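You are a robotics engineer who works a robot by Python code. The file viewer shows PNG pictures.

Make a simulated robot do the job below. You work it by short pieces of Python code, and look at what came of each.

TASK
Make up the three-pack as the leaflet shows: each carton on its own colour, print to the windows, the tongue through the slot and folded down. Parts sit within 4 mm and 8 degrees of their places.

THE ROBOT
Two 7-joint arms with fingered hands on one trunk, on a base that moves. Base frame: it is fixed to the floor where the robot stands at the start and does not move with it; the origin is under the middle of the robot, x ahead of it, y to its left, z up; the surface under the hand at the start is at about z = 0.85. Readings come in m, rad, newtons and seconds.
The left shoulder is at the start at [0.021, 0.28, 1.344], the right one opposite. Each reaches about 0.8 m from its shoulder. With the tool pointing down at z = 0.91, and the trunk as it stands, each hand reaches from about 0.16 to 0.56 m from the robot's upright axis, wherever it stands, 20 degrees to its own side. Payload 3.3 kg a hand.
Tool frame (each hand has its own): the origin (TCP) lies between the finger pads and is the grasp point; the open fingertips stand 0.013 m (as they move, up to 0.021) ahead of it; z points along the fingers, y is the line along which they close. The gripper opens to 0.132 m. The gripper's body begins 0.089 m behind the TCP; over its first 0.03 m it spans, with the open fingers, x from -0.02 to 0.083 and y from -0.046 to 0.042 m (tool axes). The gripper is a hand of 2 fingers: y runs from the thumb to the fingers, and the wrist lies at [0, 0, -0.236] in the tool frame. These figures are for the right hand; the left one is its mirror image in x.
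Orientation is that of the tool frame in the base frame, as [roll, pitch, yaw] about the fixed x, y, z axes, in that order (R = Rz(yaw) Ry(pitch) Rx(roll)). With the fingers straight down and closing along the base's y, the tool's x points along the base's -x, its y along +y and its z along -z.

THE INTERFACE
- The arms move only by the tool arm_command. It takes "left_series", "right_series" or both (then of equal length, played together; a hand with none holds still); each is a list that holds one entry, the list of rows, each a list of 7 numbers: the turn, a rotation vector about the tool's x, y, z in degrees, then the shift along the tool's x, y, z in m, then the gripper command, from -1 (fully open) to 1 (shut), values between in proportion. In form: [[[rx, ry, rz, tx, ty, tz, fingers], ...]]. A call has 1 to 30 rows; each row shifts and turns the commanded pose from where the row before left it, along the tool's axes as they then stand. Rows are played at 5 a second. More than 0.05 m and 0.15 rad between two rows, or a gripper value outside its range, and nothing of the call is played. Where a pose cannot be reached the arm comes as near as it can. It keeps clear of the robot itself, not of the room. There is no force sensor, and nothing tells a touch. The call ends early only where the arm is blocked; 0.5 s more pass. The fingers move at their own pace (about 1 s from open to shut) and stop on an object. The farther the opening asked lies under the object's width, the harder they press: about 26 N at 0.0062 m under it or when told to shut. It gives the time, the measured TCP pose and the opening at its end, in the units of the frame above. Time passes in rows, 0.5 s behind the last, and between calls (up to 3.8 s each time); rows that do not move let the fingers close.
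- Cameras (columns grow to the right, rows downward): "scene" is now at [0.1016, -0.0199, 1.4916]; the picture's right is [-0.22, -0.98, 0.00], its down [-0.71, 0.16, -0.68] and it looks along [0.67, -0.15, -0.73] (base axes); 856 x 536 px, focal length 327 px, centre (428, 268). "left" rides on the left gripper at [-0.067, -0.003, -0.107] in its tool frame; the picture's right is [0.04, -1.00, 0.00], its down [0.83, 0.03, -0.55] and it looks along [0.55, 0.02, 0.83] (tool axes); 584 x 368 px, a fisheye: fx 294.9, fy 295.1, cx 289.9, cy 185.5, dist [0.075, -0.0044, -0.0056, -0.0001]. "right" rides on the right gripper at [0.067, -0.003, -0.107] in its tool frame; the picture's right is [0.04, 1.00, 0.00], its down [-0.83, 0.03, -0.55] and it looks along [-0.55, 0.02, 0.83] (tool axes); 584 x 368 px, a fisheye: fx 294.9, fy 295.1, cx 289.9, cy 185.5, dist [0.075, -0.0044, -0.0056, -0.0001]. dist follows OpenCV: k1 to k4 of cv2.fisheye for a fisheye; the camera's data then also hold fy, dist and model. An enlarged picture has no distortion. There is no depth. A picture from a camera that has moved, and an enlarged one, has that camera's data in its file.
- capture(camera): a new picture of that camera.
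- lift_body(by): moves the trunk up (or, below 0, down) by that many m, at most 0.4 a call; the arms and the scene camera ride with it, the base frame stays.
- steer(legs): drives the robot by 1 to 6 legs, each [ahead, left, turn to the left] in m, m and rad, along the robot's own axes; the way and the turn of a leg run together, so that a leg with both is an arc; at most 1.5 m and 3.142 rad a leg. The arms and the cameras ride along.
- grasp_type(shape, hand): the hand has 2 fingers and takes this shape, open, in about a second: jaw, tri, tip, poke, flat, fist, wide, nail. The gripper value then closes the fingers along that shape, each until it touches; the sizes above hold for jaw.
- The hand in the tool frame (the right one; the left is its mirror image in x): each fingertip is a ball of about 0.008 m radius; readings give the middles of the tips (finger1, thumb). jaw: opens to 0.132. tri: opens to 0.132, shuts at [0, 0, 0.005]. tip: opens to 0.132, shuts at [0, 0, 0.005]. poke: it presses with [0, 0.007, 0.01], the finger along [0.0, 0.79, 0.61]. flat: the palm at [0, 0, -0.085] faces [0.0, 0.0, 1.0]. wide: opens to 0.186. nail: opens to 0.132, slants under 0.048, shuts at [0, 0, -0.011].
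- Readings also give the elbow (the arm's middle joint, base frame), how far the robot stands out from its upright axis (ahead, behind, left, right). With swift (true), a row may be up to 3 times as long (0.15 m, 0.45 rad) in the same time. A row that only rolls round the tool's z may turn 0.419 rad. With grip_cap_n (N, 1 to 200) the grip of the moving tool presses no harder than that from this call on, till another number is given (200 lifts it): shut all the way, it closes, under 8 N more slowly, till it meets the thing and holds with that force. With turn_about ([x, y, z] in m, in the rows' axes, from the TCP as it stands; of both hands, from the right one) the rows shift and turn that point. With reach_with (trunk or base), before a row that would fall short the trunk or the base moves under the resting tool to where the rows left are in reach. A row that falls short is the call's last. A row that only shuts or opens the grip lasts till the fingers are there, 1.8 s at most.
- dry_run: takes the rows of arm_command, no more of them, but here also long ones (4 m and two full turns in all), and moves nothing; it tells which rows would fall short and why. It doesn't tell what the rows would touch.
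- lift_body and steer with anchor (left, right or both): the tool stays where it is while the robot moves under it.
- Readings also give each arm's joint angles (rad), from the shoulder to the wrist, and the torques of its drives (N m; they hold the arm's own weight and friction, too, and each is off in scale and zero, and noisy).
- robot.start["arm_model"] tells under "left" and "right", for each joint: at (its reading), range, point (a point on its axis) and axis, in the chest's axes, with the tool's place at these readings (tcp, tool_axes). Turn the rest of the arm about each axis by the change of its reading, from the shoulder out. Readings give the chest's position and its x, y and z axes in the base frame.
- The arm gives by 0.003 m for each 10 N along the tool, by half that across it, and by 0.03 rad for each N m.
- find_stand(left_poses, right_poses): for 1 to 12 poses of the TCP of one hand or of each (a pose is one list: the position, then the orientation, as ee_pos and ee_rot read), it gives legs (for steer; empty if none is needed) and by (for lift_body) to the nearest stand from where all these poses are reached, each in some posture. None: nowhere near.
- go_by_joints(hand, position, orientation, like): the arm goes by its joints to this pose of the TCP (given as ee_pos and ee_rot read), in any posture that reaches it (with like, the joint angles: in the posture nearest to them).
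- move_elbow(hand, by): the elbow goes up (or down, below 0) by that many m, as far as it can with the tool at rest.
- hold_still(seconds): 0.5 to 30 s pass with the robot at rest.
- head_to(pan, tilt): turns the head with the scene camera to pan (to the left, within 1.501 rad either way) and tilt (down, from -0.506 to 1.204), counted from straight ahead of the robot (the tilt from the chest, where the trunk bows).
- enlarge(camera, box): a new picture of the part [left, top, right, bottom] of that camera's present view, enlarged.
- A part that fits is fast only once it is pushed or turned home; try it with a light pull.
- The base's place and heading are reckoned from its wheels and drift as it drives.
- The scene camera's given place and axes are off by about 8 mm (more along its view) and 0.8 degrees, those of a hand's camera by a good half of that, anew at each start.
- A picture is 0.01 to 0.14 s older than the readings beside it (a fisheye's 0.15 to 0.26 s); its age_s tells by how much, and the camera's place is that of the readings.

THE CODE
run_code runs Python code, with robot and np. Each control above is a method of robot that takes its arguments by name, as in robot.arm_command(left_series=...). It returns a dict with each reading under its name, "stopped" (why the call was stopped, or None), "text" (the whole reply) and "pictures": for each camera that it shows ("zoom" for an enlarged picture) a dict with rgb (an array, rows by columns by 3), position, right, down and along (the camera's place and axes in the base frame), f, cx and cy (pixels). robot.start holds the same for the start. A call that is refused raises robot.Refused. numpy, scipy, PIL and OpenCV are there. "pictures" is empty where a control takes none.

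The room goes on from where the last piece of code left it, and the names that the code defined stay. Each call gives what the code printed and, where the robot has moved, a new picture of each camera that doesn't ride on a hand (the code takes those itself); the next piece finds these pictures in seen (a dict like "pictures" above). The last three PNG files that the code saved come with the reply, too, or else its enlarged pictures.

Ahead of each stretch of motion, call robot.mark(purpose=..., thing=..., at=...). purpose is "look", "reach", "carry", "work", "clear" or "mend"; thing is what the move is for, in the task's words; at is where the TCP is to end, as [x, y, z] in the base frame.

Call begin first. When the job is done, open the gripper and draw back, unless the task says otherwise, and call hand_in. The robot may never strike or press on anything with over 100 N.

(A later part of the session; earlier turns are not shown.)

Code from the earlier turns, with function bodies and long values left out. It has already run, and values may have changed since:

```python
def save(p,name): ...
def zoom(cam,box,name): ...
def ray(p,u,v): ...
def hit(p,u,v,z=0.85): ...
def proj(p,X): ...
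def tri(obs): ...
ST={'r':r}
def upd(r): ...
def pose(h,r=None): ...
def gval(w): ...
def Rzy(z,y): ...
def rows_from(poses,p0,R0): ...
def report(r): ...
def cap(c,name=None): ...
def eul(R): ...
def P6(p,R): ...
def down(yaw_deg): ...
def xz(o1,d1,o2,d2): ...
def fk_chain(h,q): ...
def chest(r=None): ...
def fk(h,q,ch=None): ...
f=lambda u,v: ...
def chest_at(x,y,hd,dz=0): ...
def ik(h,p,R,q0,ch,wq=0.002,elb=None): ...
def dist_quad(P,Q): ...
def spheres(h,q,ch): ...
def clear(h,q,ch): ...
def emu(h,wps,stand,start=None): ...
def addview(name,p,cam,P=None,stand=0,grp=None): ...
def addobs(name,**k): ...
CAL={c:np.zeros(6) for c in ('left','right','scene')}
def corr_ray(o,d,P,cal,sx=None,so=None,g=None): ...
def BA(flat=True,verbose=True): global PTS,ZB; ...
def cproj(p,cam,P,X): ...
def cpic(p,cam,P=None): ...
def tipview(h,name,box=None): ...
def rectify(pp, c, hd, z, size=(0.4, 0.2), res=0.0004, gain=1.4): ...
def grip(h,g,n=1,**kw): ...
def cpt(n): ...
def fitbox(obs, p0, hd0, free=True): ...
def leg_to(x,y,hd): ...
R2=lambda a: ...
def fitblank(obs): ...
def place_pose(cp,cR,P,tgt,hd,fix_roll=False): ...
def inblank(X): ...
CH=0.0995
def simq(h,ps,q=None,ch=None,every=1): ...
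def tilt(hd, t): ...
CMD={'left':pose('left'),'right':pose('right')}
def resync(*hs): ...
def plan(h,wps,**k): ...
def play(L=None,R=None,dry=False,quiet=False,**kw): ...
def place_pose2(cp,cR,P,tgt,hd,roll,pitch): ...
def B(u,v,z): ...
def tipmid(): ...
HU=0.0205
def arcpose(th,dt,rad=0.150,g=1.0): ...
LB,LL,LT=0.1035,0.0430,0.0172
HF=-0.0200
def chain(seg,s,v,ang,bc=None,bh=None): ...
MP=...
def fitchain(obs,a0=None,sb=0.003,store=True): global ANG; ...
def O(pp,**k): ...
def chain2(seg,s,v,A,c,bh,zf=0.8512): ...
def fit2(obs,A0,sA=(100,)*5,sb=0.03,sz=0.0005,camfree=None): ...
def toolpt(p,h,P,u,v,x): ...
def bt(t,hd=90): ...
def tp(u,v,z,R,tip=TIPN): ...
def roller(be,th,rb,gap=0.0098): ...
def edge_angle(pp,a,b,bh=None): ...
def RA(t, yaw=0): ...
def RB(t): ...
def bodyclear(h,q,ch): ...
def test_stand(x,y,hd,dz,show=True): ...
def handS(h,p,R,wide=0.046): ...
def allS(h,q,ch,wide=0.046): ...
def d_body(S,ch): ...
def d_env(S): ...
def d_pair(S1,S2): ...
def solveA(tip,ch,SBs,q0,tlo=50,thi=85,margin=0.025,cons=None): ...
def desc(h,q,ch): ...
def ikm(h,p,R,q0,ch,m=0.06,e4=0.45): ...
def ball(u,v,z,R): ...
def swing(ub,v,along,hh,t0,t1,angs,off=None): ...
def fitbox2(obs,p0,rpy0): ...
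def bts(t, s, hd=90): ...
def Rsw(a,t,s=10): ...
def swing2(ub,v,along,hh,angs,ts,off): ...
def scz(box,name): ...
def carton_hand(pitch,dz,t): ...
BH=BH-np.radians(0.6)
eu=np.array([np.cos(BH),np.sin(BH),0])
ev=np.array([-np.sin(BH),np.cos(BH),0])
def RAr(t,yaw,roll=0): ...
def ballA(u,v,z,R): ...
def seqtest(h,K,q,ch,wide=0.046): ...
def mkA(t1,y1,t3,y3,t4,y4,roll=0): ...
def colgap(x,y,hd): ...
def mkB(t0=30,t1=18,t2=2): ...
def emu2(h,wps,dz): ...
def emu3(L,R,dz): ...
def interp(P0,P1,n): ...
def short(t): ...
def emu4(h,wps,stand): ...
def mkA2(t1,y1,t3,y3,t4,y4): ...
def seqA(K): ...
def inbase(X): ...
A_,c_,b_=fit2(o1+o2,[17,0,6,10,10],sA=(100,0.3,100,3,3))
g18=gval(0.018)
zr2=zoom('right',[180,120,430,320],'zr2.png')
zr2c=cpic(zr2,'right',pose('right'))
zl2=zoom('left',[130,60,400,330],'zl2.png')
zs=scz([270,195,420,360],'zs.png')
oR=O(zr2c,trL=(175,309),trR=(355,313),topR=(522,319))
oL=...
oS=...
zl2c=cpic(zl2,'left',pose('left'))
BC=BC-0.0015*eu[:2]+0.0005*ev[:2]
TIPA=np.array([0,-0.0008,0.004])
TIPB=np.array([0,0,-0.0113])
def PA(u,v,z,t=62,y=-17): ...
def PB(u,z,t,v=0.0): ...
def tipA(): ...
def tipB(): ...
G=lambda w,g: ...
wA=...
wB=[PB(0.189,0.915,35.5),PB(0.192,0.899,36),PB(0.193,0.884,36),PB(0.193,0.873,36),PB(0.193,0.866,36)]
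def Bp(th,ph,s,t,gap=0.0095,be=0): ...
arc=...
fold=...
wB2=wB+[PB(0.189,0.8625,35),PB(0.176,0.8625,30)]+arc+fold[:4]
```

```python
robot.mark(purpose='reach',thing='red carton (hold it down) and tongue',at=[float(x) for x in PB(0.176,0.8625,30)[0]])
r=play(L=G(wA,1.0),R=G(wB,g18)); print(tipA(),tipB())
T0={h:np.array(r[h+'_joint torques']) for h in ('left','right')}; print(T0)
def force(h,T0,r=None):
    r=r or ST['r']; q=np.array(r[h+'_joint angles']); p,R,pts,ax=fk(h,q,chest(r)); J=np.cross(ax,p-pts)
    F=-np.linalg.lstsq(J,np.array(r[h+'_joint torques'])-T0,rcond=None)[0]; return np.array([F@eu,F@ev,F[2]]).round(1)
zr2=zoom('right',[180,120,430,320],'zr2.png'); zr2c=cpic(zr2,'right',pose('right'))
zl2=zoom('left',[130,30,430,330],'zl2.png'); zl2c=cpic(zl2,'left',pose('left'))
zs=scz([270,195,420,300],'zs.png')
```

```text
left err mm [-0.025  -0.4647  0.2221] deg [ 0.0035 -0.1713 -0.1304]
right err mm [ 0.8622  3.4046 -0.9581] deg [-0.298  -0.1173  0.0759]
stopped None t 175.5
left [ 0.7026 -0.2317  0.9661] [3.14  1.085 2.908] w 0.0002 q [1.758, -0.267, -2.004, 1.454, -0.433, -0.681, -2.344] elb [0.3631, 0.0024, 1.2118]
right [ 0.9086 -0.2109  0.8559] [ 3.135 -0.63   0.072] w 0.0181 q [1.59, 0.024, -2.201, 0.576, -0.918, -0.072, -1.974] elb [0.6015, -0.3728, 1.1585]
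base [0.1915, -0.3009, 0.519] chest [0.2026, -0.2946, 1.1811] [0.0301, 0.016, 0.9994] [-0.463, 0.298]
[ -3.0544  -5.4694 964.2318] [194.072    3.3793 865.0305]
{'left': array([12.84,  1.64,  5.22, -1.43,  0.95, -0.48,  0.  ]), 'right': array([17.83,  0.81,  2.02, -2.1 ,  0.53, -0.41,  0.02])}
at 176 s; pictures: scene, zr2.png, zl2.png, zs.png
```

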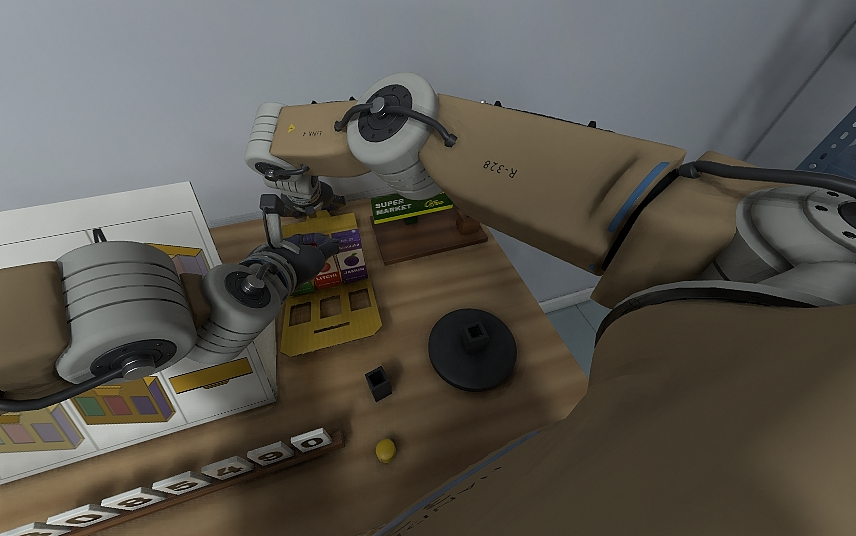

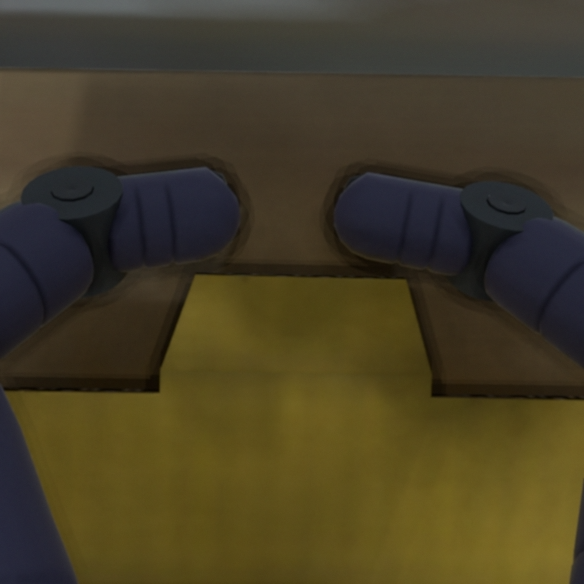

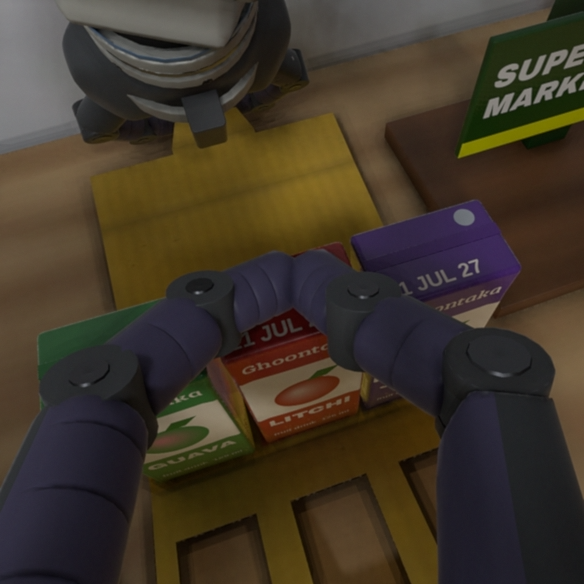

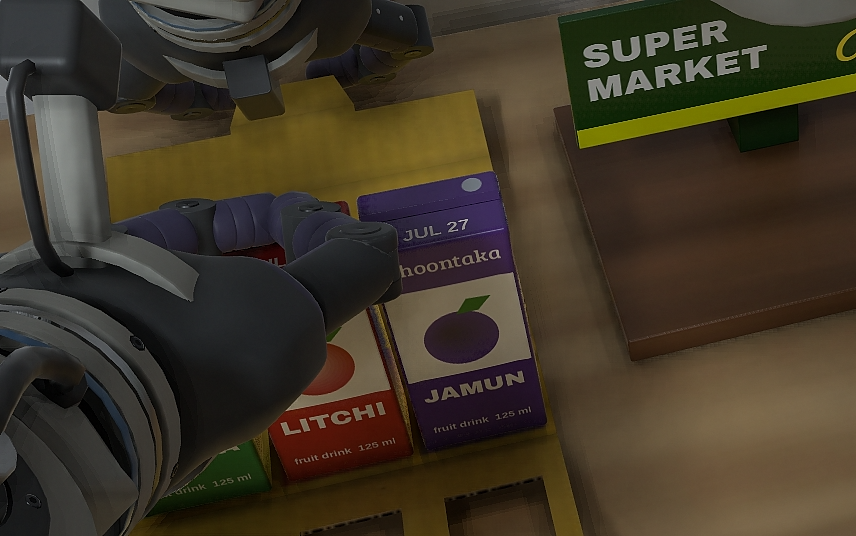

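```python
for n,uv in dict(tongL=(194,274),tongR=(408,280),trL=(160,392),trR=(432,396)).items(): print(n,inblank(hit(zr2c,*uv,0.871 if 'tong' in n else 0.868)).round(1))
VB=-0.0028
def PB(u,z,t,v=None): R=RB(t); return (tp(u,VB if v is None else v,z,R,TIPB),R)
robot.mark(purpose='work',thing='red carton (hold it down)',at=[float(x) for x in PA(-0.003,-0.005,0.958)[0]])
r=play(L=G([PA(-0.003,-0.005,0.961),PA(-0.003,-0.005,0.959)],1.0),R=G([PB(0.1925,0.8645,36),PB(0.1915,0.863,35.5)],g18)); print(tipA(),tipB())
print(force('left',T0['left']),force('right',T0['right']),r['left_joint torques'],r['right_joint torques'],r['left_fingertips'])
```

```text
tongL [182.8  22.6  19.5]
tongR [182.8 -16.5  19.5]
trL [160.8  28.3  16.5]
trR [161.  -22.3  16.5]
left err mm [-0.125  -0.0647  1.9221] deg [-0.0483 -0.2768  0.1055]
right err mm [ 1.0518  1.6038 -0.7005] deg [-0.0221 -0.0824  0.1638]
stopped None t 176.5
left [ 0.7025 -0.2313  0.9628] [3.141 1.087 2.913] w 0.0002 q [1.751, -0.267, -2.014, 1.452, -0.417, -0.688, -2.349] elb [0.3615, 0.0048, 1.2114]
right [ 0.9074 -0.2156  0.8531] [ 3.141 -0.621  0.07 ] w 0.0181 q [1.593, 0.045, -2.192, 0.606, -0.916, -0.079, -1.97] elb [0.6035, -0.3765, 1.1651]
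base [0.1915, -0.3009, 0.519] chest [0.2024, -0.2948, 1.1811] [0.0299, 0.0159, 0.9994] [-0.463, 0.298]
[ -3.1168  -5.0526 960.9392] [192.6435  -1.2843 862.2903]
[-0.7  0.3  3.6] [-1.3 -0.4  1.3] [11.43, 1.29, 4.06, -1.04, 0.36, -0.08, -0.01] [17.25, 0.71, 2.13, -2.76, 0.45, -0.32, -0.01] [[-0.0005, 0.0047, 0.0049], [-0.0001, -0.0064, 0.0032]]
at 176 s; pictures: scene
```

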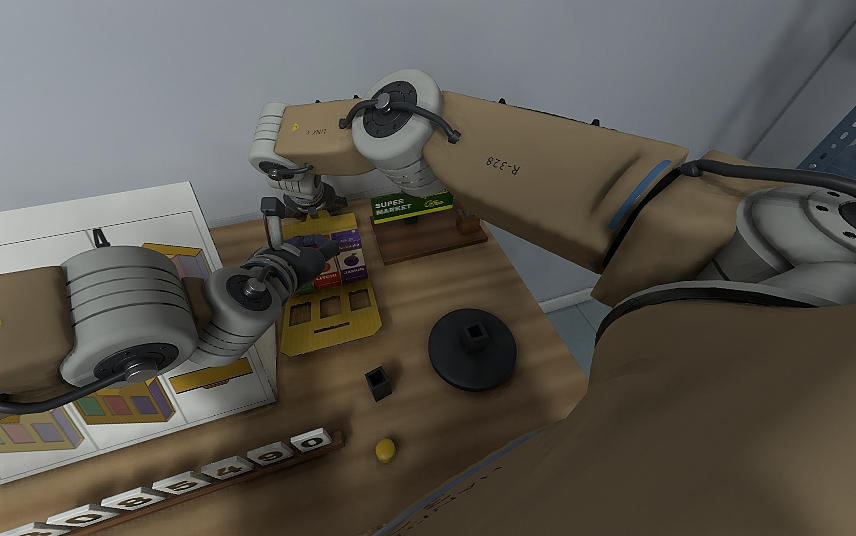

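```python
VB=-0.0018
robot.mark(purpose='reach',thing='tongue (fingers under it)',at=[float(x) for x in PB(0.176,0.8625,30)[0]])
AP=PA(-0.003,-0.005,0.9572)
r=play(L=G([AP],1.0),R=G([PB(0.188,0.863,34.5),PB(0.183,0.863,32.5),PB(0.179,0.863,31),PB(0.1762,0.8635,29.5)],g18)); print(tipA(),tipB())
print(force('left',T0['left']),force('right',T0['right']),r['left_joint torques'],r['right_joint torques'],r['left_fingertips'])
zr2=zoom('right',[180,100,430,320],'zr2.png'); zr2c=cpic(zr2,'right',pose('right'))
zl2=zoom('left',[130,30,430,330],'zl2.png'); zl2c=cpic(zl2,'left',pose('left'))
zs=scz([270,195,420,300],'zs.png')
```

```text
left err mm [-0.025  -0.0647  3.5221] deg [-0.2479 -0.642  -0.1069]
right err mm [ 3.3797  1.1939 -0.065 ] deg [ 0.0988 -0.2878  0.0568]
stopped None t 178.3
left [ 0.7026 -0.2313  0.9626] [-3.138  1.094  2.913] w 0.0002 q [1.742, -0.271, -2.026, 1.447, -0.4, -0.691, -2.356] elb [0.364, 0.0013, 1.2081]
right [ 0.8934 -0.2161  0.8536] [-3.14  -0.52   0.067] w 0.0181 q [1.566, 0.01, -2.082, 0.452, -1.007, -0.003, -2.11] elb [0.598, -0.3689, 1.1583]
base [0.1915, -0.3009, 0.519] chest [0.2033, -0.2968, 1.1841] [0.0288, 0.0154, 0.9995] [-0.463, 0.298]
[ -3.0124  -5.0781 960.7656] [179.6015  -0.8535 863.4063]
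[ 0.9 -0.5  7.3] [ 0.7 -0.1  0.1] [9.55, 1.05, 2.61, -0.09, -0.53, 0.61, -0.03] [17.59, 0.49, 1.98, -1.92, 0.44, -0.31, 0.05] [[-0.0005, 0.0047, 0.0049], [-0.0001, -0.0064, 0.0032]]
at 178 s; pictures: scene, zr2.png, zl2.png, zs.png
```

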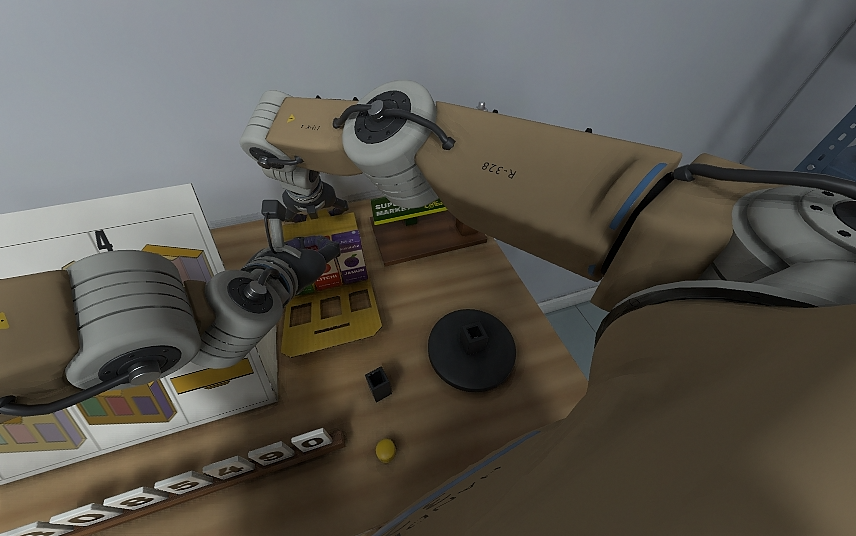

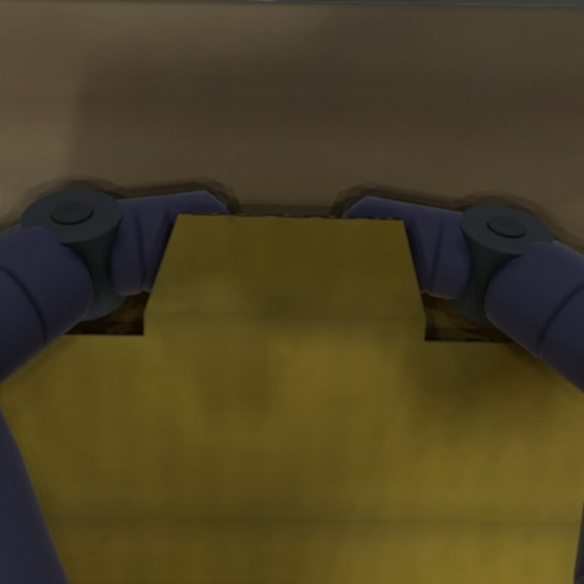

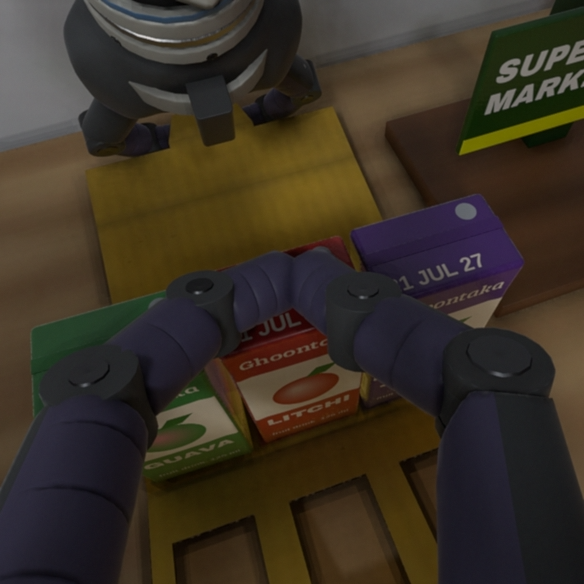

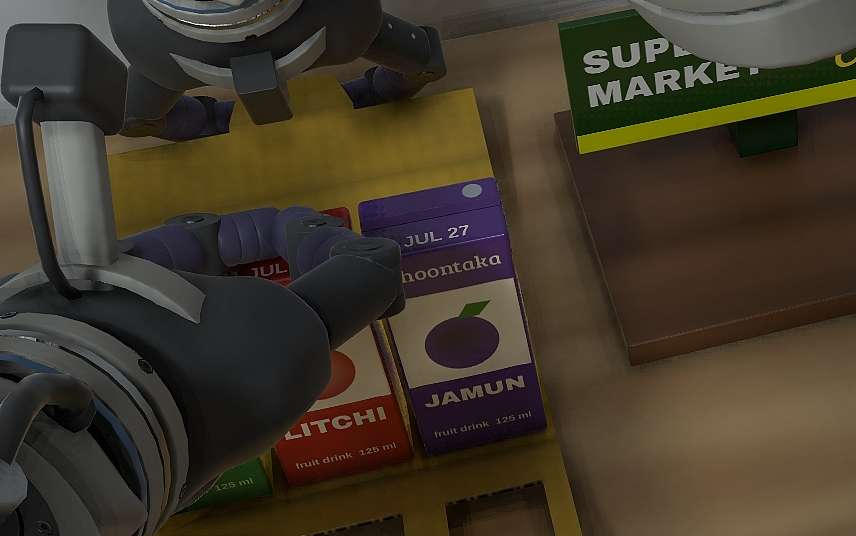

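```python
robot.mark(purpose='work',thing='back panel (fold it up)',at=[float(x) for x in Bp(86,12,0.049,3)[0]])
w=[PB(0.1735,0.8655,29.5),Bp(9,7,0.050,29),Bp(13,9,0.050,28),Bp(18,11,0.050,26.5),Bp(23,12,0.050,25)]
for p,R in w: print((inblank(p+R@TIPB)+[0,0,851.5]).round(1))
r=play(R=G(w,g18)); print(tipA(),tipB())
print(force('left',T0['left']),force('right',T0['right']),r['left_joint torques'],r['right_joint torques'])
zr2=zoom('right',[180,100,430,320],'zr2.png'); zr2c=cpic(zr2,'right',pose('right'))
zl2=zoom('left',[130,30,430,330],'zl2.png'); zl2c=cpic(zl2,'left',pose('left'))
zs=scz([270,195,420,300],'zs.png')
```

```text
[173.5  -1.8 865.5]
[173.4  -1.8 871.8]
[171.3  -1.8 884.2]
[167.3  -1.8 898.9]
[162.2  -1.8 912.3]
right err mm [2.1567 1.4824 0.0037] deg [-0.2116 -0.3973  0.0143]
stopped None t 179.9
left [ 0.7026 -0.2312  0.9626] [-3.138  1.094  2.913] w 0.0002 q [1.742, -0.271, -2.026, 1.447, -0.401, -0.691, -2.356] elb [0.364, 0.0013, 1.2081]
right [ 0.8774 -0.2168  0.9021] [ 3.137 -0.443  0.069] w 0.0181 q [1.679, 0.003, -2.051, 0.454, -1.159, 0.096, -2.149] elb [0.5916, -0.3628, 1.1933]
base [0.1915, -0.3009, 0.519] chest [0.2035, -0.2967, 1.184] [0.0288, 0.0155, 0.9995] [-0.463, 0.298]
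[ -3.0057  -4.9784 960.7656] [164.3614  -0.4237 912.3091]
[-0.2 -0.1  7.9] [ 1.2 -0.1  0.5] [9.46, 1.01, 2.48, -0.26, -0.56, 0.55, -0.06] [17.12, -0.12, 1.67, -2.34, 0.21, -0.09, 0.0]
at 180 s; pictures: scene, zr2.png, zl2.png, zs.png
```

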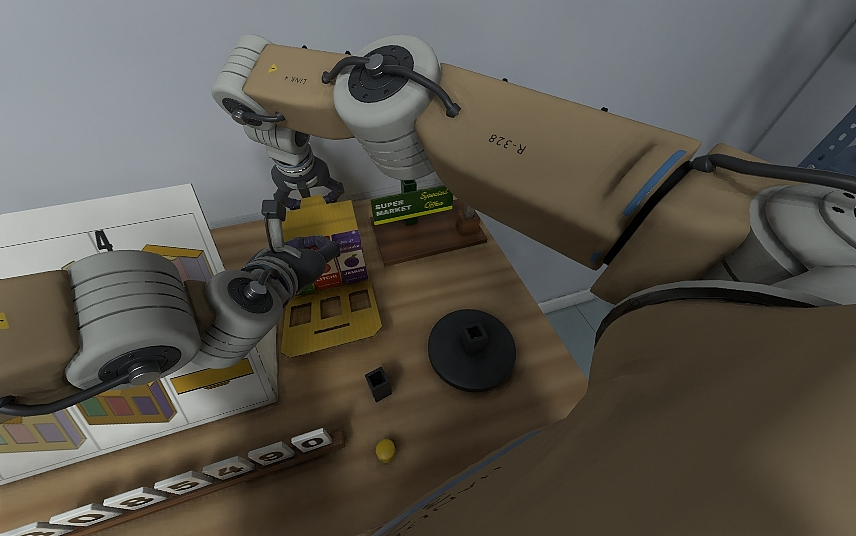

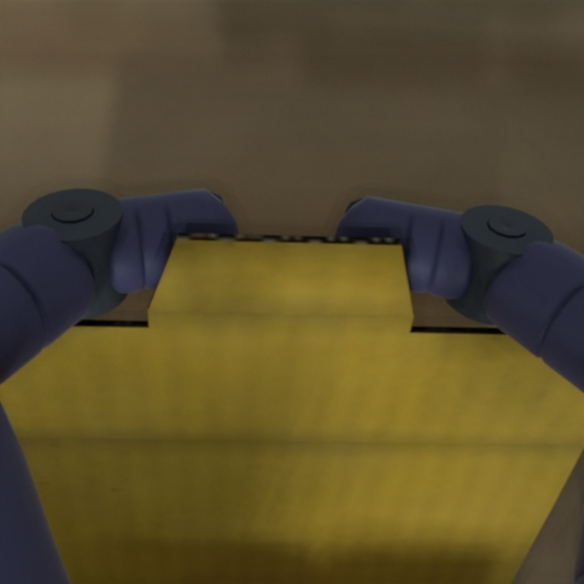

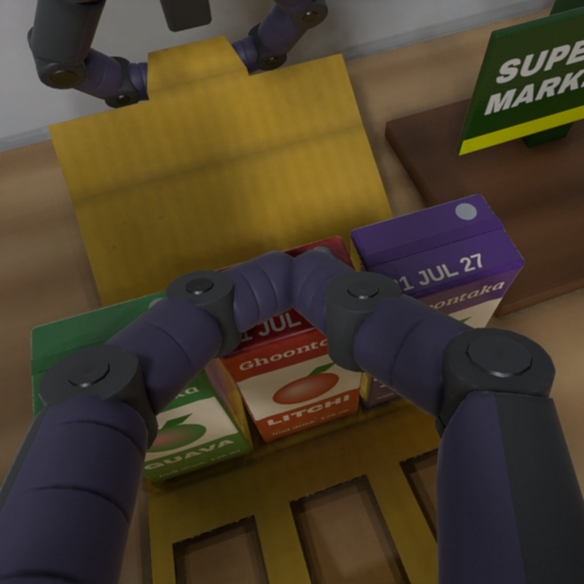

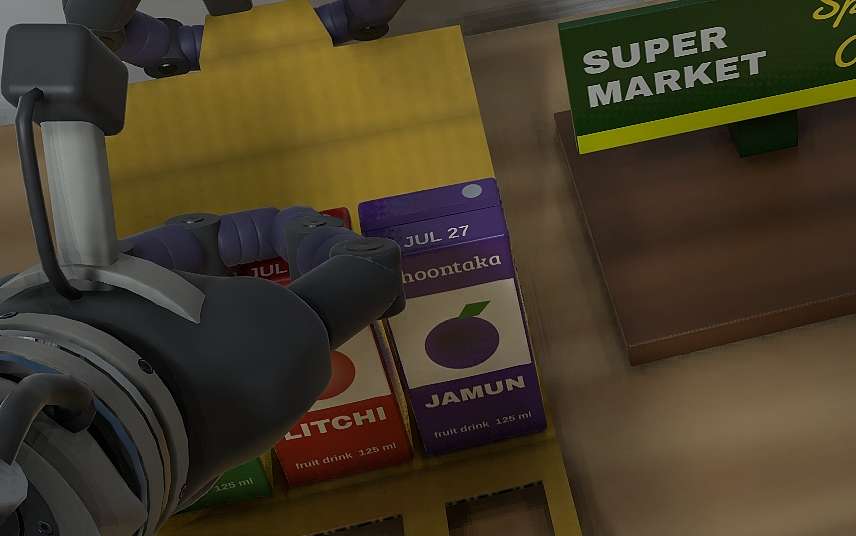

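```python
w=[Bp(th,ph,s,t) for th,ph,s,t in [(28,12,0.0495,23.5),(34,12,0.049,22),(41,12,0.0485,19.5),(48,12,0.048,17),(55,12,0.048,14.5),(62,12,0.048,12),(69,12,0.048,9.5),(75,12,0.048,7),(80,12,0.048,5),(83,12,0.048,4)]]
d=play(R=G(w,g18),dry=True)
if 'every row is in reach' in d['text']:
    r=play(R=G(w,g18)); print(tipA(),tipB())
    print(force('left',T0['left']),r['left_joint torques'],r['right_joint torques'])
    zr2=zoom('right',[150,100,450,368],'zr2.png'); zr2c=cpic(zr2,'right',pose('right'))
    zl2=zoom('left',[90,0,460,330],'zl2.png'); zl2c=cpic(zl2,'left',pose('left'))
    zs=scz([260,160,440,300],'zs.png')
```

```text
every row is in reach
right fingertips at the last pose, as now bent (base frame): [[0.748, -0.242, 1.002], [0.746, -0.208, 1.002]]
right err mm [-2.4559  0.0108  0.4986] deg [-0.1889 -0.253  -0.0604]
stopped None t 182.4
left [ 0.7026 -0.2311  0.9626] [-3.138  1.094  2.913] w 0.0002 q [1.745, -0.269, -2.023, 1.449, -0.405, -0.689, -2.354] elb [0.364, 0.0013, 1.2081]
right [ 0.7453 -0.2268  0.9916] [ 3.138 -0.074  0.066] w 0.0179 q [2.07, 0.079, -2.211, 0.983, -1.323, 0.639, -1.843] elb [0.5866, -0.3972, 1.3009]
base [0.1915, -0.3009, 0.519] chest [0.2026, -0.296, 1.1817] [0.029, 0.0156, 0.9995] [-0.463, 0.298]
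[ -2.999   -4.8786 960.7656] [  35.897    -1.5841 1002.869 ]
[-0.6  0.2  8.1] [9.13, 1.12, 2.93, -0.29, -0.56, 0.56, -0.04] [14.9, 0.35, 2.84, -2.87, 0.03, 0.11, -0.01]
at 182 s; pictures: scene, zr2.png, zl2.png, zs.png
```

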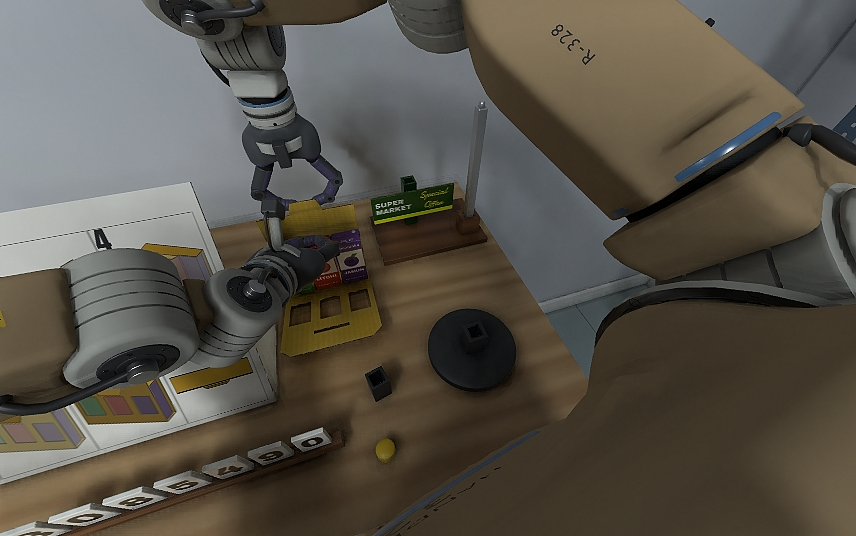

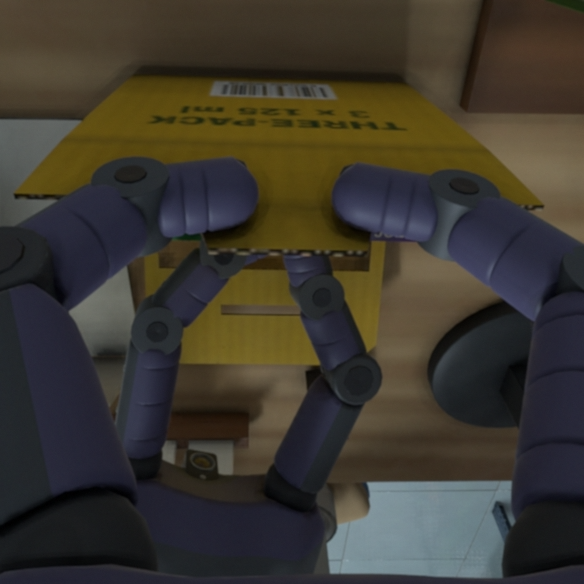

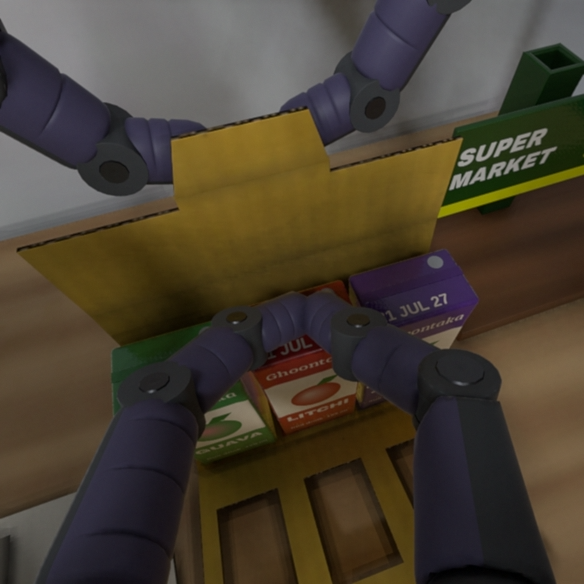

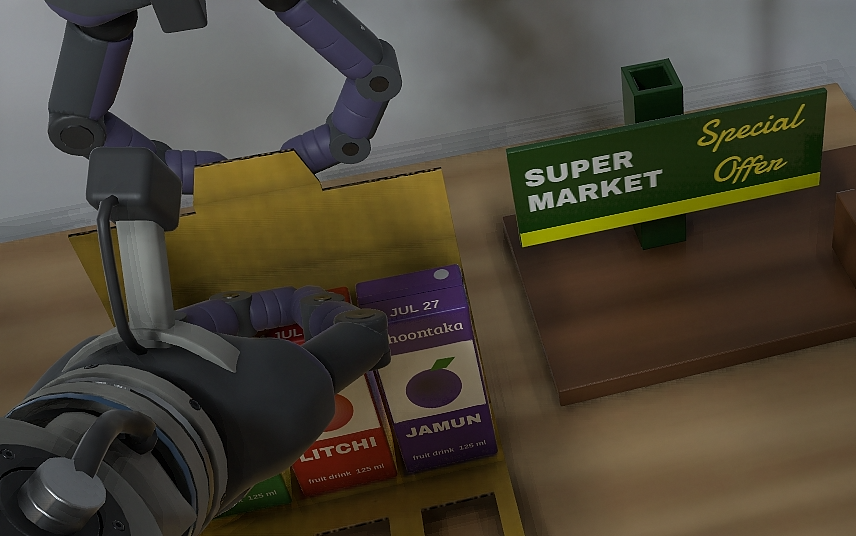

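```python
oL=O(zl2c,topL=(17,250),topR=(461,139),trL=(177,209),trR=(330,170),tongL=(171,139),tongR=(308,108),wLfL=(217,509),wLfR=(279,489),wMfL=(304,479),wMfR=(361,458))
oS=O(zs,topL=(68,236),topR=(441,168),trR=(322,188),tongL=(195,167),tongR=(293,150),wRfL=(422,508),wRfR=(495,493))
oR=O(zr2c,topL=(14,196),topR=(543,208),tongL=(205,252),tongR=(371,254),hbL=(135,73),hbR=(405,80))
for nm,o in (('L',oL),('S',oS),('R',oR),('LS',oL+oS)):
    print(nm); A2,c2,b2=fit2(o,[16.4,0,84,96,96],sA=(1,0.5,100,100,100),sb=0.002); print(inblank([*c2,0])[:2].round(1))
for n in ('topL','topR','tongL','tongR'):
    X,e=tri([(pp,u,v) for pp,m,u,v in oL+oS+oR if m==n]); print(n,(inblank(X)+[0,0,851.5]).round(1),np.round(e,4))
T1={h:np.array(r[h+'_joint torques']) for h in ('left','right')}
```

```text
L
front,base,back,lid,tongue [15.8  0.  82.2 99.9 86.8] +- [1.  0.5 1.1 2.9 1.6] centre [ 0.7131 -0.2278] 4.24 zf 0.8508 rms 1.05
[ 4.6 -0.5]
S
front,base,back,lid,tongue [16.3 -0.  85.  94.6 92.6] +- [ 1.   0.5  9.2 20.2  8.6] centre [ 0.708  -0.2275] 4.05 zf 0.8512 rms 0.36
[-0.5  0.2]
R
front,base,back,lid,tongue [16.4 -0.2 86.8 89.4 92.1] +- [ 1.   0.5  7.3 20.1  6. ] centre [ 0.7091 -0.2245] 4.07 zf 0.851 rms 1.25
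[0.7 3.1]
LS
front,base,back,lid,tongue [15.   0.  83.4 96.8 88.3] +- [0.9 0.5 1.4 3.7 1.7] centre [ 0.7132 -0.2277] 4.16 zf 0.8502 rms 1.65
[ 4.6 -0.4]
topL [ 28.5  74.8 992.2] [0.0027 0.0021 0.0022]
topR [ 28.1 -72.4 991.9] [0.0019 0.0019 0.0014]
tongL [  27.    20.2 1014.6] [0.0023 0.0019 0.0028]
tongR [  26.9  -17.8 1014.4] [0.0016 0.0015 0.001 ]
at 182 s; pictures: none, as the robot has not moved
```

```python
robot.mark(purpose='work',thing='lid (fold it over)',at=[float(x) for x in Bp(90,90,0.0235,0)[0]])
w=[Bp(th,ph,s,t) for th,ph,s,t in [(86.5,12,0.047,3),(89,15,0.044,2),(90,22,0.039,1),(90,30,0.035,0)]]
for p,R in w: print((inblank(p+R@TIPB)+[0,0,851.5]).round(1))
r=play(R=G(w,g18)); print(tipA(),tipB())
print(force('left',T0['left']),force('right',T1['right']),r['left_joint torques'],r['right_joint torques'])
zr2=zoom('right',[150,100,450,368],'zr2.png'); zr2c=cpic(zr2,'right',pose('right'))
zl2=zoom('left',[90,0,460,330],'zl2.png'); zl2c=cpic(zl2,'left',pose('left'))
zs=scz([260,160,440,300],'zs.png')
```

```text
[  29.3   -1.8 1002.2]
[ 20.9  -1.8 999.4]
[ 14.7  -1.8 994.2]
[ 11.2  -1.8 989.5]
right err mm [-1.7634  0.5767  0.7391] deg [-0.133  -0.2385 -0.0459]
stopped None t 183.7
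left [ 0.702  -0.2311  0.9626] [-3.141  1.091  2.915] w 0.0002 q [1.742, -0.269, -2.026, 1.449, -0.401, -0.691, -2.356] elb [0.364, 0.0013, 1.2081]
right [ 0.7181 -0.2281  0.979 ] [ 3.139 -0.004  0.066] w 0.0186 q [2.08, 0.106, -2.224, 1.108, -1.255, 0.679, -1.737] elb [0.5902, -0.4043, 1.3045]
base [0.1915, -0.3009, 0.519] chest [0.2023, -0.2962, 1.1832] [0.0285, 0.0154, 0.9995] [-0.463, 0.298]
[ -3.5938  -4.8198 960.7538] [  9.4611  -1.0776 990.2999]
[-3.9  1.8  9.5] [1.6 0.8 2.2] [9.11, 0.84, 2.77, -0.77, -0.35, 0.42, -0.04] [13.4, 0.79, 2.95, -2.02, -0.01, 0.63, -0.03]
at 184 s; pictures: scene, zr2.png, zl2.png, zs.png
```

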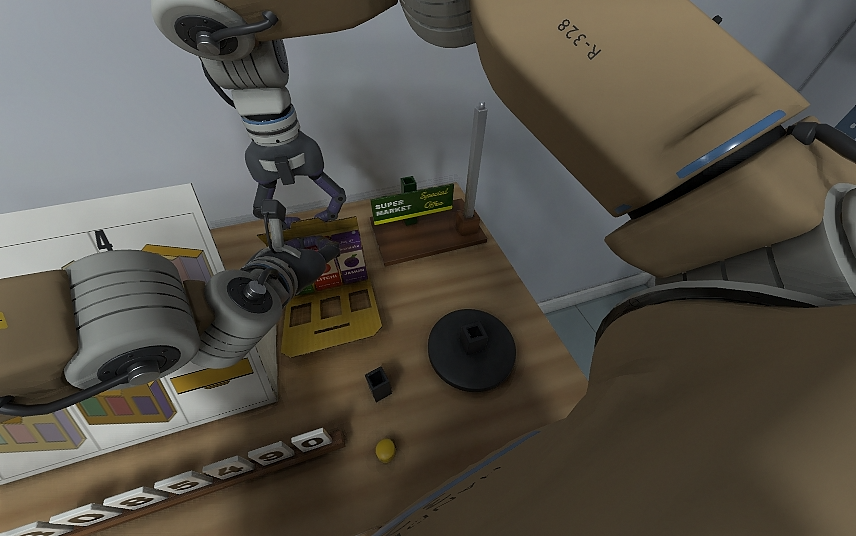

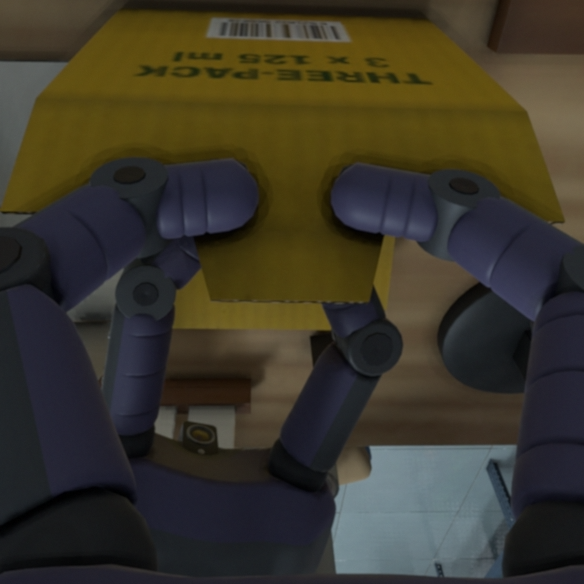

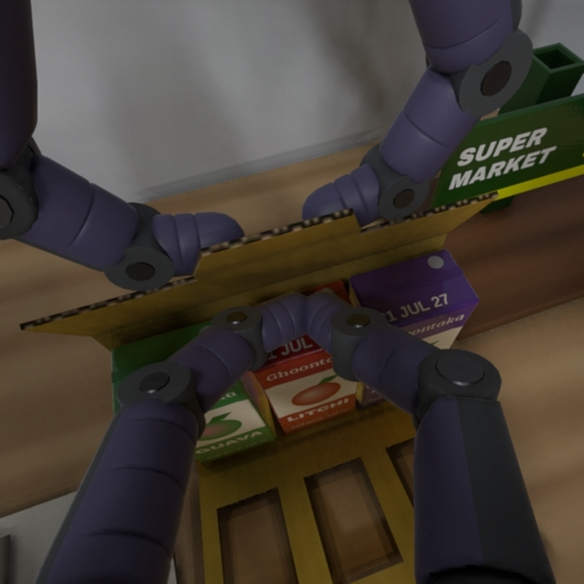

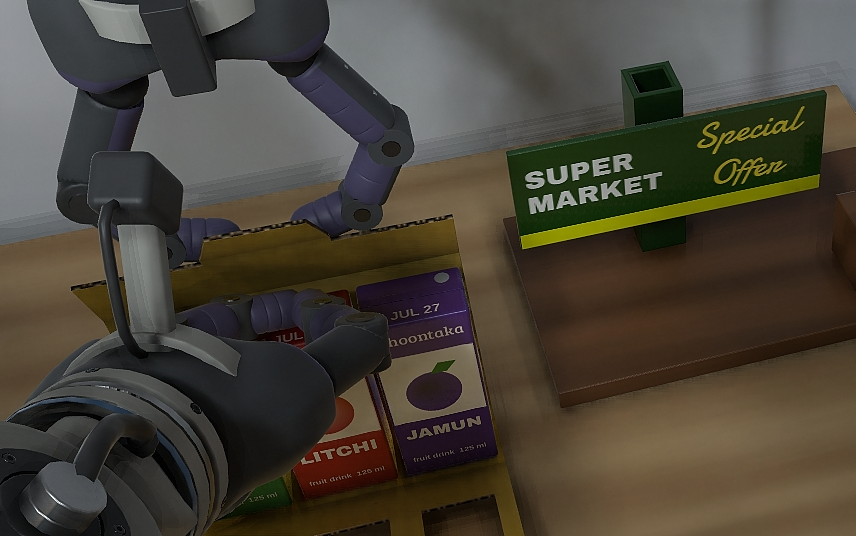

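```python
w=[Bp(th,ph,s,t) for th,ph,s,t in [(89,20,0.036,0),(84,14,0.037,1),(78,12,0.038,2),(74,11,0.038,2)]]
for p,R in w: print((inblank(p+R@TIPB)+[0,0,851.5]).round(1))
wa=[AP]*3+[PA(-0.003,-0.005,0.959),PA(-0.003,-0.005,0.963),PA(-0.007,-0.005,0.966),PA(-0.017,-0.0048,0.9655),PA(-0.021,-0.0046,0.963)]
robot.mark(purpose='reach',thing='red carton (brace its front top edge while the lid is folded)',at=[float(x) for x in PA(-0.021,-0.0046,0.957)[0]])
wa=[AP]*2+wa
r=play(L=G(wa,1.0),R=G(w,g18)); print(tipA(),tipB())
print(force('left',T0['left']),force('right',T1['right']),r['left_joint torques'],r['right_joint torques'])
T2={h:np.array(r[h+'_joint torques']) for h in ('left','right')}
zr2=zoom('right',[150,100,450,368],'zr2.png'); zr2c=cpic(zr2,'right',pose('right'))
zl2=zoom('left',[160,60,400,300],'zl2.png'); zl2c=cpic(zl2,'left',pose('left'))
zs=scz([260,160,440,300],'zs.png')
```

```text
[ 19.6  -1.8 991.6]
[ 35.6  -1.8 991.9]
[ 51.5  -1.8 990.2]
[ 61.8  -1.8 987.5]
left err mm [-0.5384 -1.7623  0.8221] deg [ 0.0167 -0.1155 -0.1304]
right err mm [0.5789 1.6745 0.9751] deg [-0.0944  0.0458 -0.1061]
stopped None t 186.7
left [ 0.6841 -0.2338  0.9657] [3.14  1.084 2.908] w 0.0002 q [1.761, -0.246, -1.998, 1.545, -0.461, -0.747, -2.311] elb [0.3664, 0.0106, 1.216]
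right [ 0.7713 -0.2236  0.9772] [ 3.14  -0.034  0.065] w 0.0188 q [2.005, -0.035, -2.484, 0.754, -1.175, 0.901, -1.89] elb [0.5799, -0.3707, 1.2756]
base [0.1915, -0.3009, 0.519] chest [0.203, -0.2947, 1.1842] [0.0293, 0.0156, 0.9994] [-0.463, 0.298]
[-21.6551  -6.3293 963.8282] [ 62.5039  -0.1492 988.4935]
[-0.3  0.9  0.6] [-1.6  1.  -1.7] [12.81, 0.87, 5.01, -1.25, 0.84, -0.5, -0.01] [15.96, 0.93, 1.87, -3.6, 0.19, 0.07, 0.03]
at 187 s; pictures: scene, zr2.png, zl2.png, zs.png
```

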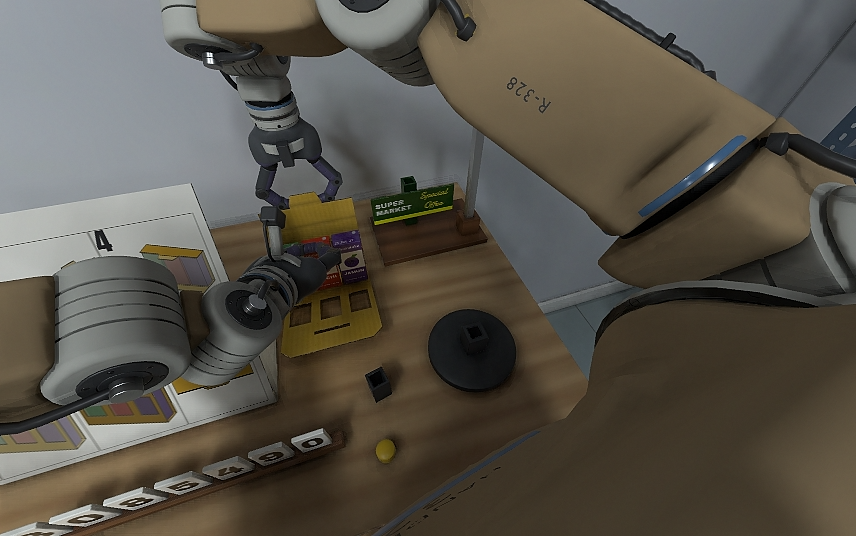

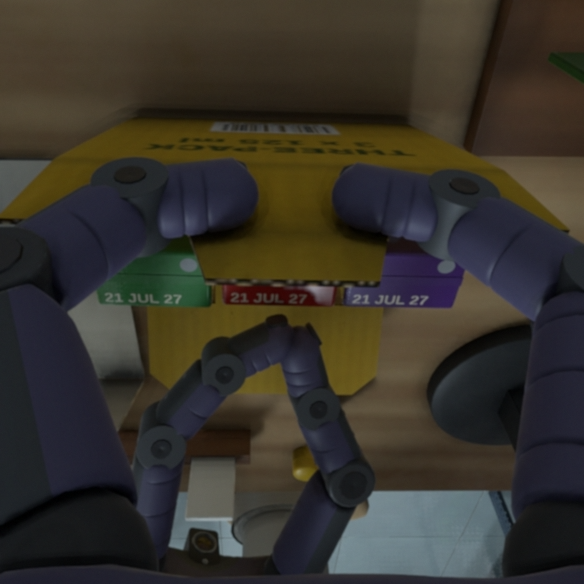

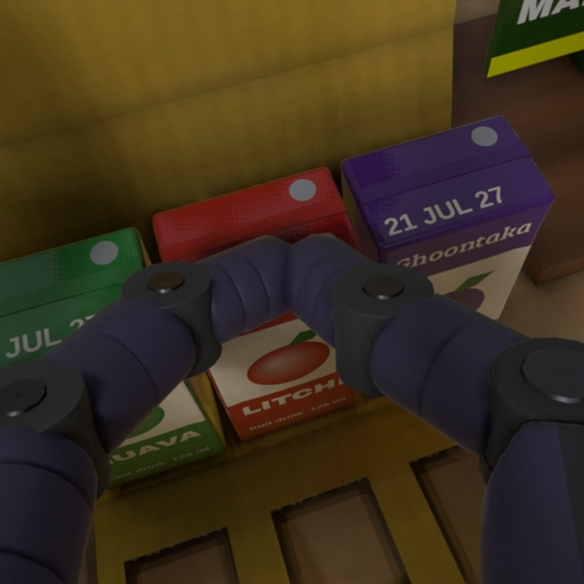

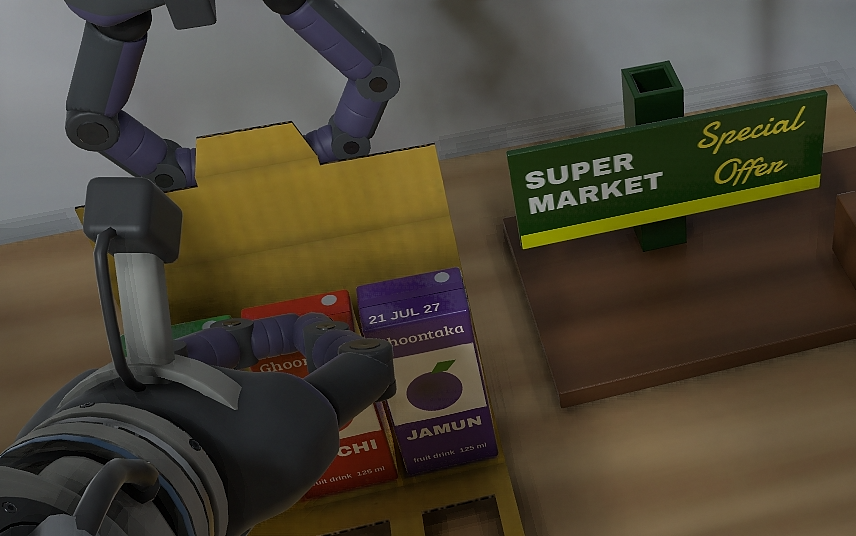

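```python
for n,uv in dict(rfL=(224,305),rfR=(333,306),pfL=(344,307),pfR=(454,308),gfR=(209,306),gfL=(99,305)).items(): print(n,inblank(hit(zr2c,*uv,ZB+CH)).round(1))
for n,uv in dict(front=(276,317),ballL=(268,339),ballR=(302,343),knL=(224,374),knR=(318,410)).items(): print(n,inblank(hit(zr2c,*uv,0.9638 if n[0]!='k' else 0.977)).round(1))
PL=pose('left')
for t in ST['r']['left_fingertips']: X=PL[0]+PL[1]@np.array(t); print(inblank(X).round(1),proj(zr2c,X),proj(zl2c,X))
for n,uv in dict(rbL=(152,215),rbR=(328,166),pbL=(341,162),pfR=(555,198),pfL=(380,246)).items(): print('L',n,inblank(hit(zl2c,*uv,ZB+CH)).round(1))
for uv in [(165,282),(383,287)]: print(toolpt(zl2,'left',PL,*uv,-0.011))
```

```text
rfL [-13.9  23.2  99.5]
rfR [-13.3 -20.1  99.5]
pfL [-13.7 -24.5  99.5]
pfR [-13.1 -68.8  99.5]
gfR [-14.6  29.2  99.5]
gfL [-15.2  72.4  99.5]
front [ -6.4   3.3 112.3]
ballL [-18.3   5.8 112.3]
ballR [-20.2  -7.3 112.3]
knL [-21.6  21.6 125.5]
knR [-42.3 -14.2 125.5]
[-19.1  -1.4 112.3] [[286.7001 340.84  ]] [[272.4638 284.9659]]
[-23.9 -11.5 112.7] [[312.1499 350.7775]] [[328.3679 289.1389]]
L rbL [16.8 19.3 99.5]
L rbR [ 16.6 -24.9  99.5]
L pbL [ 16.7 -28.3  99.5]
L pfR [-11.1 -72.   99.5]
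L pfL [ -9.8 -28.5  99.5]
[-11.      21.5399  -9.9602]
[-11.     -15.4953 -14.1787]
at 187 s; pictures: none, as the robot has not moved
```

```python
r=play(L=G([PA(-0.021,-0.0046,0.9595),PA(-0.021,-0.0046,0.957)],1.0)); print(tipA(),tipB())
print(force('left',T2['left']),r['left_joint torques'],T2['left'])
zr2=zoom('right',[220,200,380,320],'zr2.png'); zr2c=cpic(zr2,'right',pose('right'))
```

```text
left err mm [-0.3384 -0.3623  2.4221] deg [-0.1007 -0.4999  0.0482]
stopped None t 187.4
left [ 0.6843 -0.2324  0.9613] [3.141 1.091 2.912] w 0.0002 q [1.751, -0.251, -2.011, 1.538, -0.44, -0.754, -2.318] elb [0.3621, 0.0065, 1.2165]
right [ 0.7709 -0.2235  0.9774] [-3.141 -0.034  0.065] w 0.0182 q [2.004, -0.035, -2.484, 0.754, -1.175, 0.901, -1.89] elb [0.5823, -0.3685, 1.2781]
base [0.1915, -0.3009, 0.519] chest [0.2016, -0.2955, 1.1825] [0.0287, 0.0156, 0.9995] [-0.463, 0.298]
[-21.3443  -4.9406 959.4534] [ 62.1114  -0.0474 988.6935]
[ 0.2 -0.5  6.4] [9.58, 1.13, 3.17, -0.29, 0.01, 0.57, -0.04] [12.81  0.87  5.01 -1.25  0.84 -0.5  -0.01]
at 187 s; pictures: scene, zr2.png
```

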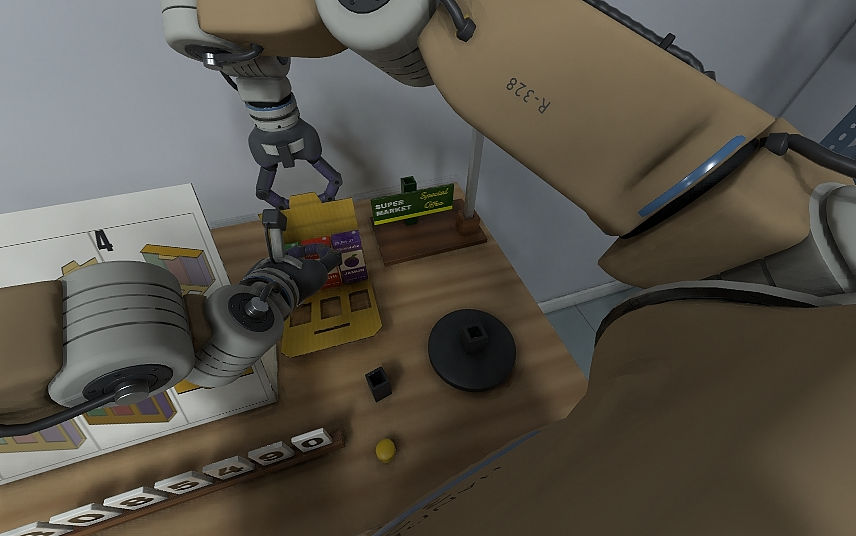

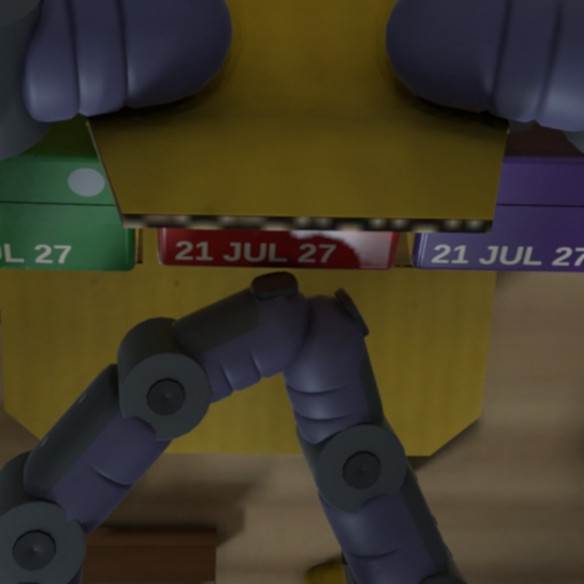

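```python
robot.mark(purpose='work',thing='back panel and lid (fold them up and over)',at=[float(x) for x in Bp(90,90,0.0235,0)[0]])
w=[Bp(th,ph,s,t) for th,ph,s,t in [(78,12,0.038,2),(83,13,0.0375,1.5),(87.5,16,0.037,1),(90,23,0.0355,0),(90,33,0.0335,0),(90,43,0.031,0),(90,52,0.029,0)]]
for p,R in w: print((inblank(p+R@TIPB)+[0,0,851.5]).round(1))
r=play(R=G(w,g18)); print(tipA(),tipB())
print(force('left',T2['left']),force('right',T1['right']),r['left_joint torques'],r['right_joint torques'])
zr2=zoom('right',[150,100,450,368],'zr2.png'); zr2c=cpic(zr2,'right',pose('right'))
zl2=zoom('left',[90,0,460,330],'zl2.png'); zl2c=cpic(zl2,'left',pose('left'))
zs=scz([260,180,420,300],'zs.png')
```

```text
[ 51.5  -1.8 990.2]
[ 38.6  -1.8 992. ]
[ 25.6  -1.8 992.6]
[ 15.4  -1.8 990.8]
[ 10.2  -1.8 987.7]
[  6.3  -1.8 983.6]
[  3.5  -1.8 979.8]
right err mm [-1.2499  1.1927  0.5597] deg [ 0.0601 -0.398  -0.1601]
stopped None t 189.1
left [ 0.6838 -0.2323  0.9612] [-3.14   1.089  2.912] w 0.0002 q [1.752, -0.25, -2.012, 1.538, -0.44, -0.752, -2.32] elb [0.3629, 0.0084, 1.215]
right [ 0.7109 -0.228   0.9691] [-3.141 -0.007  0.064] w 0.0183 q [2.061, 0.141, -2.166, 1.183, -1.257, 0.606, -1.684] elb [0.5946, -0.4096, 1.3005]
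base [0.1915, -0.3009, 0.519] chest [0.2012, -0.2957, 1.1825] [0.0284, 0.0154, 0.9995] [-0.463, 0.298]
[-21.8441  -4.8143 959.3471] [  2.2498  -0.5331 980.3997]
[-4.6  1.6  8.1] [ 1.5 -0.   3.1] [9.66, 0.85, 3.31, -1.25, -0.04, 0.32, -0.05] [13.01, 0.67, 3.21, -1.94, 0.11, 0.49, -0.04]
at 189 s; pictures: scene, zr2.png, zl2.png, zs.png
```

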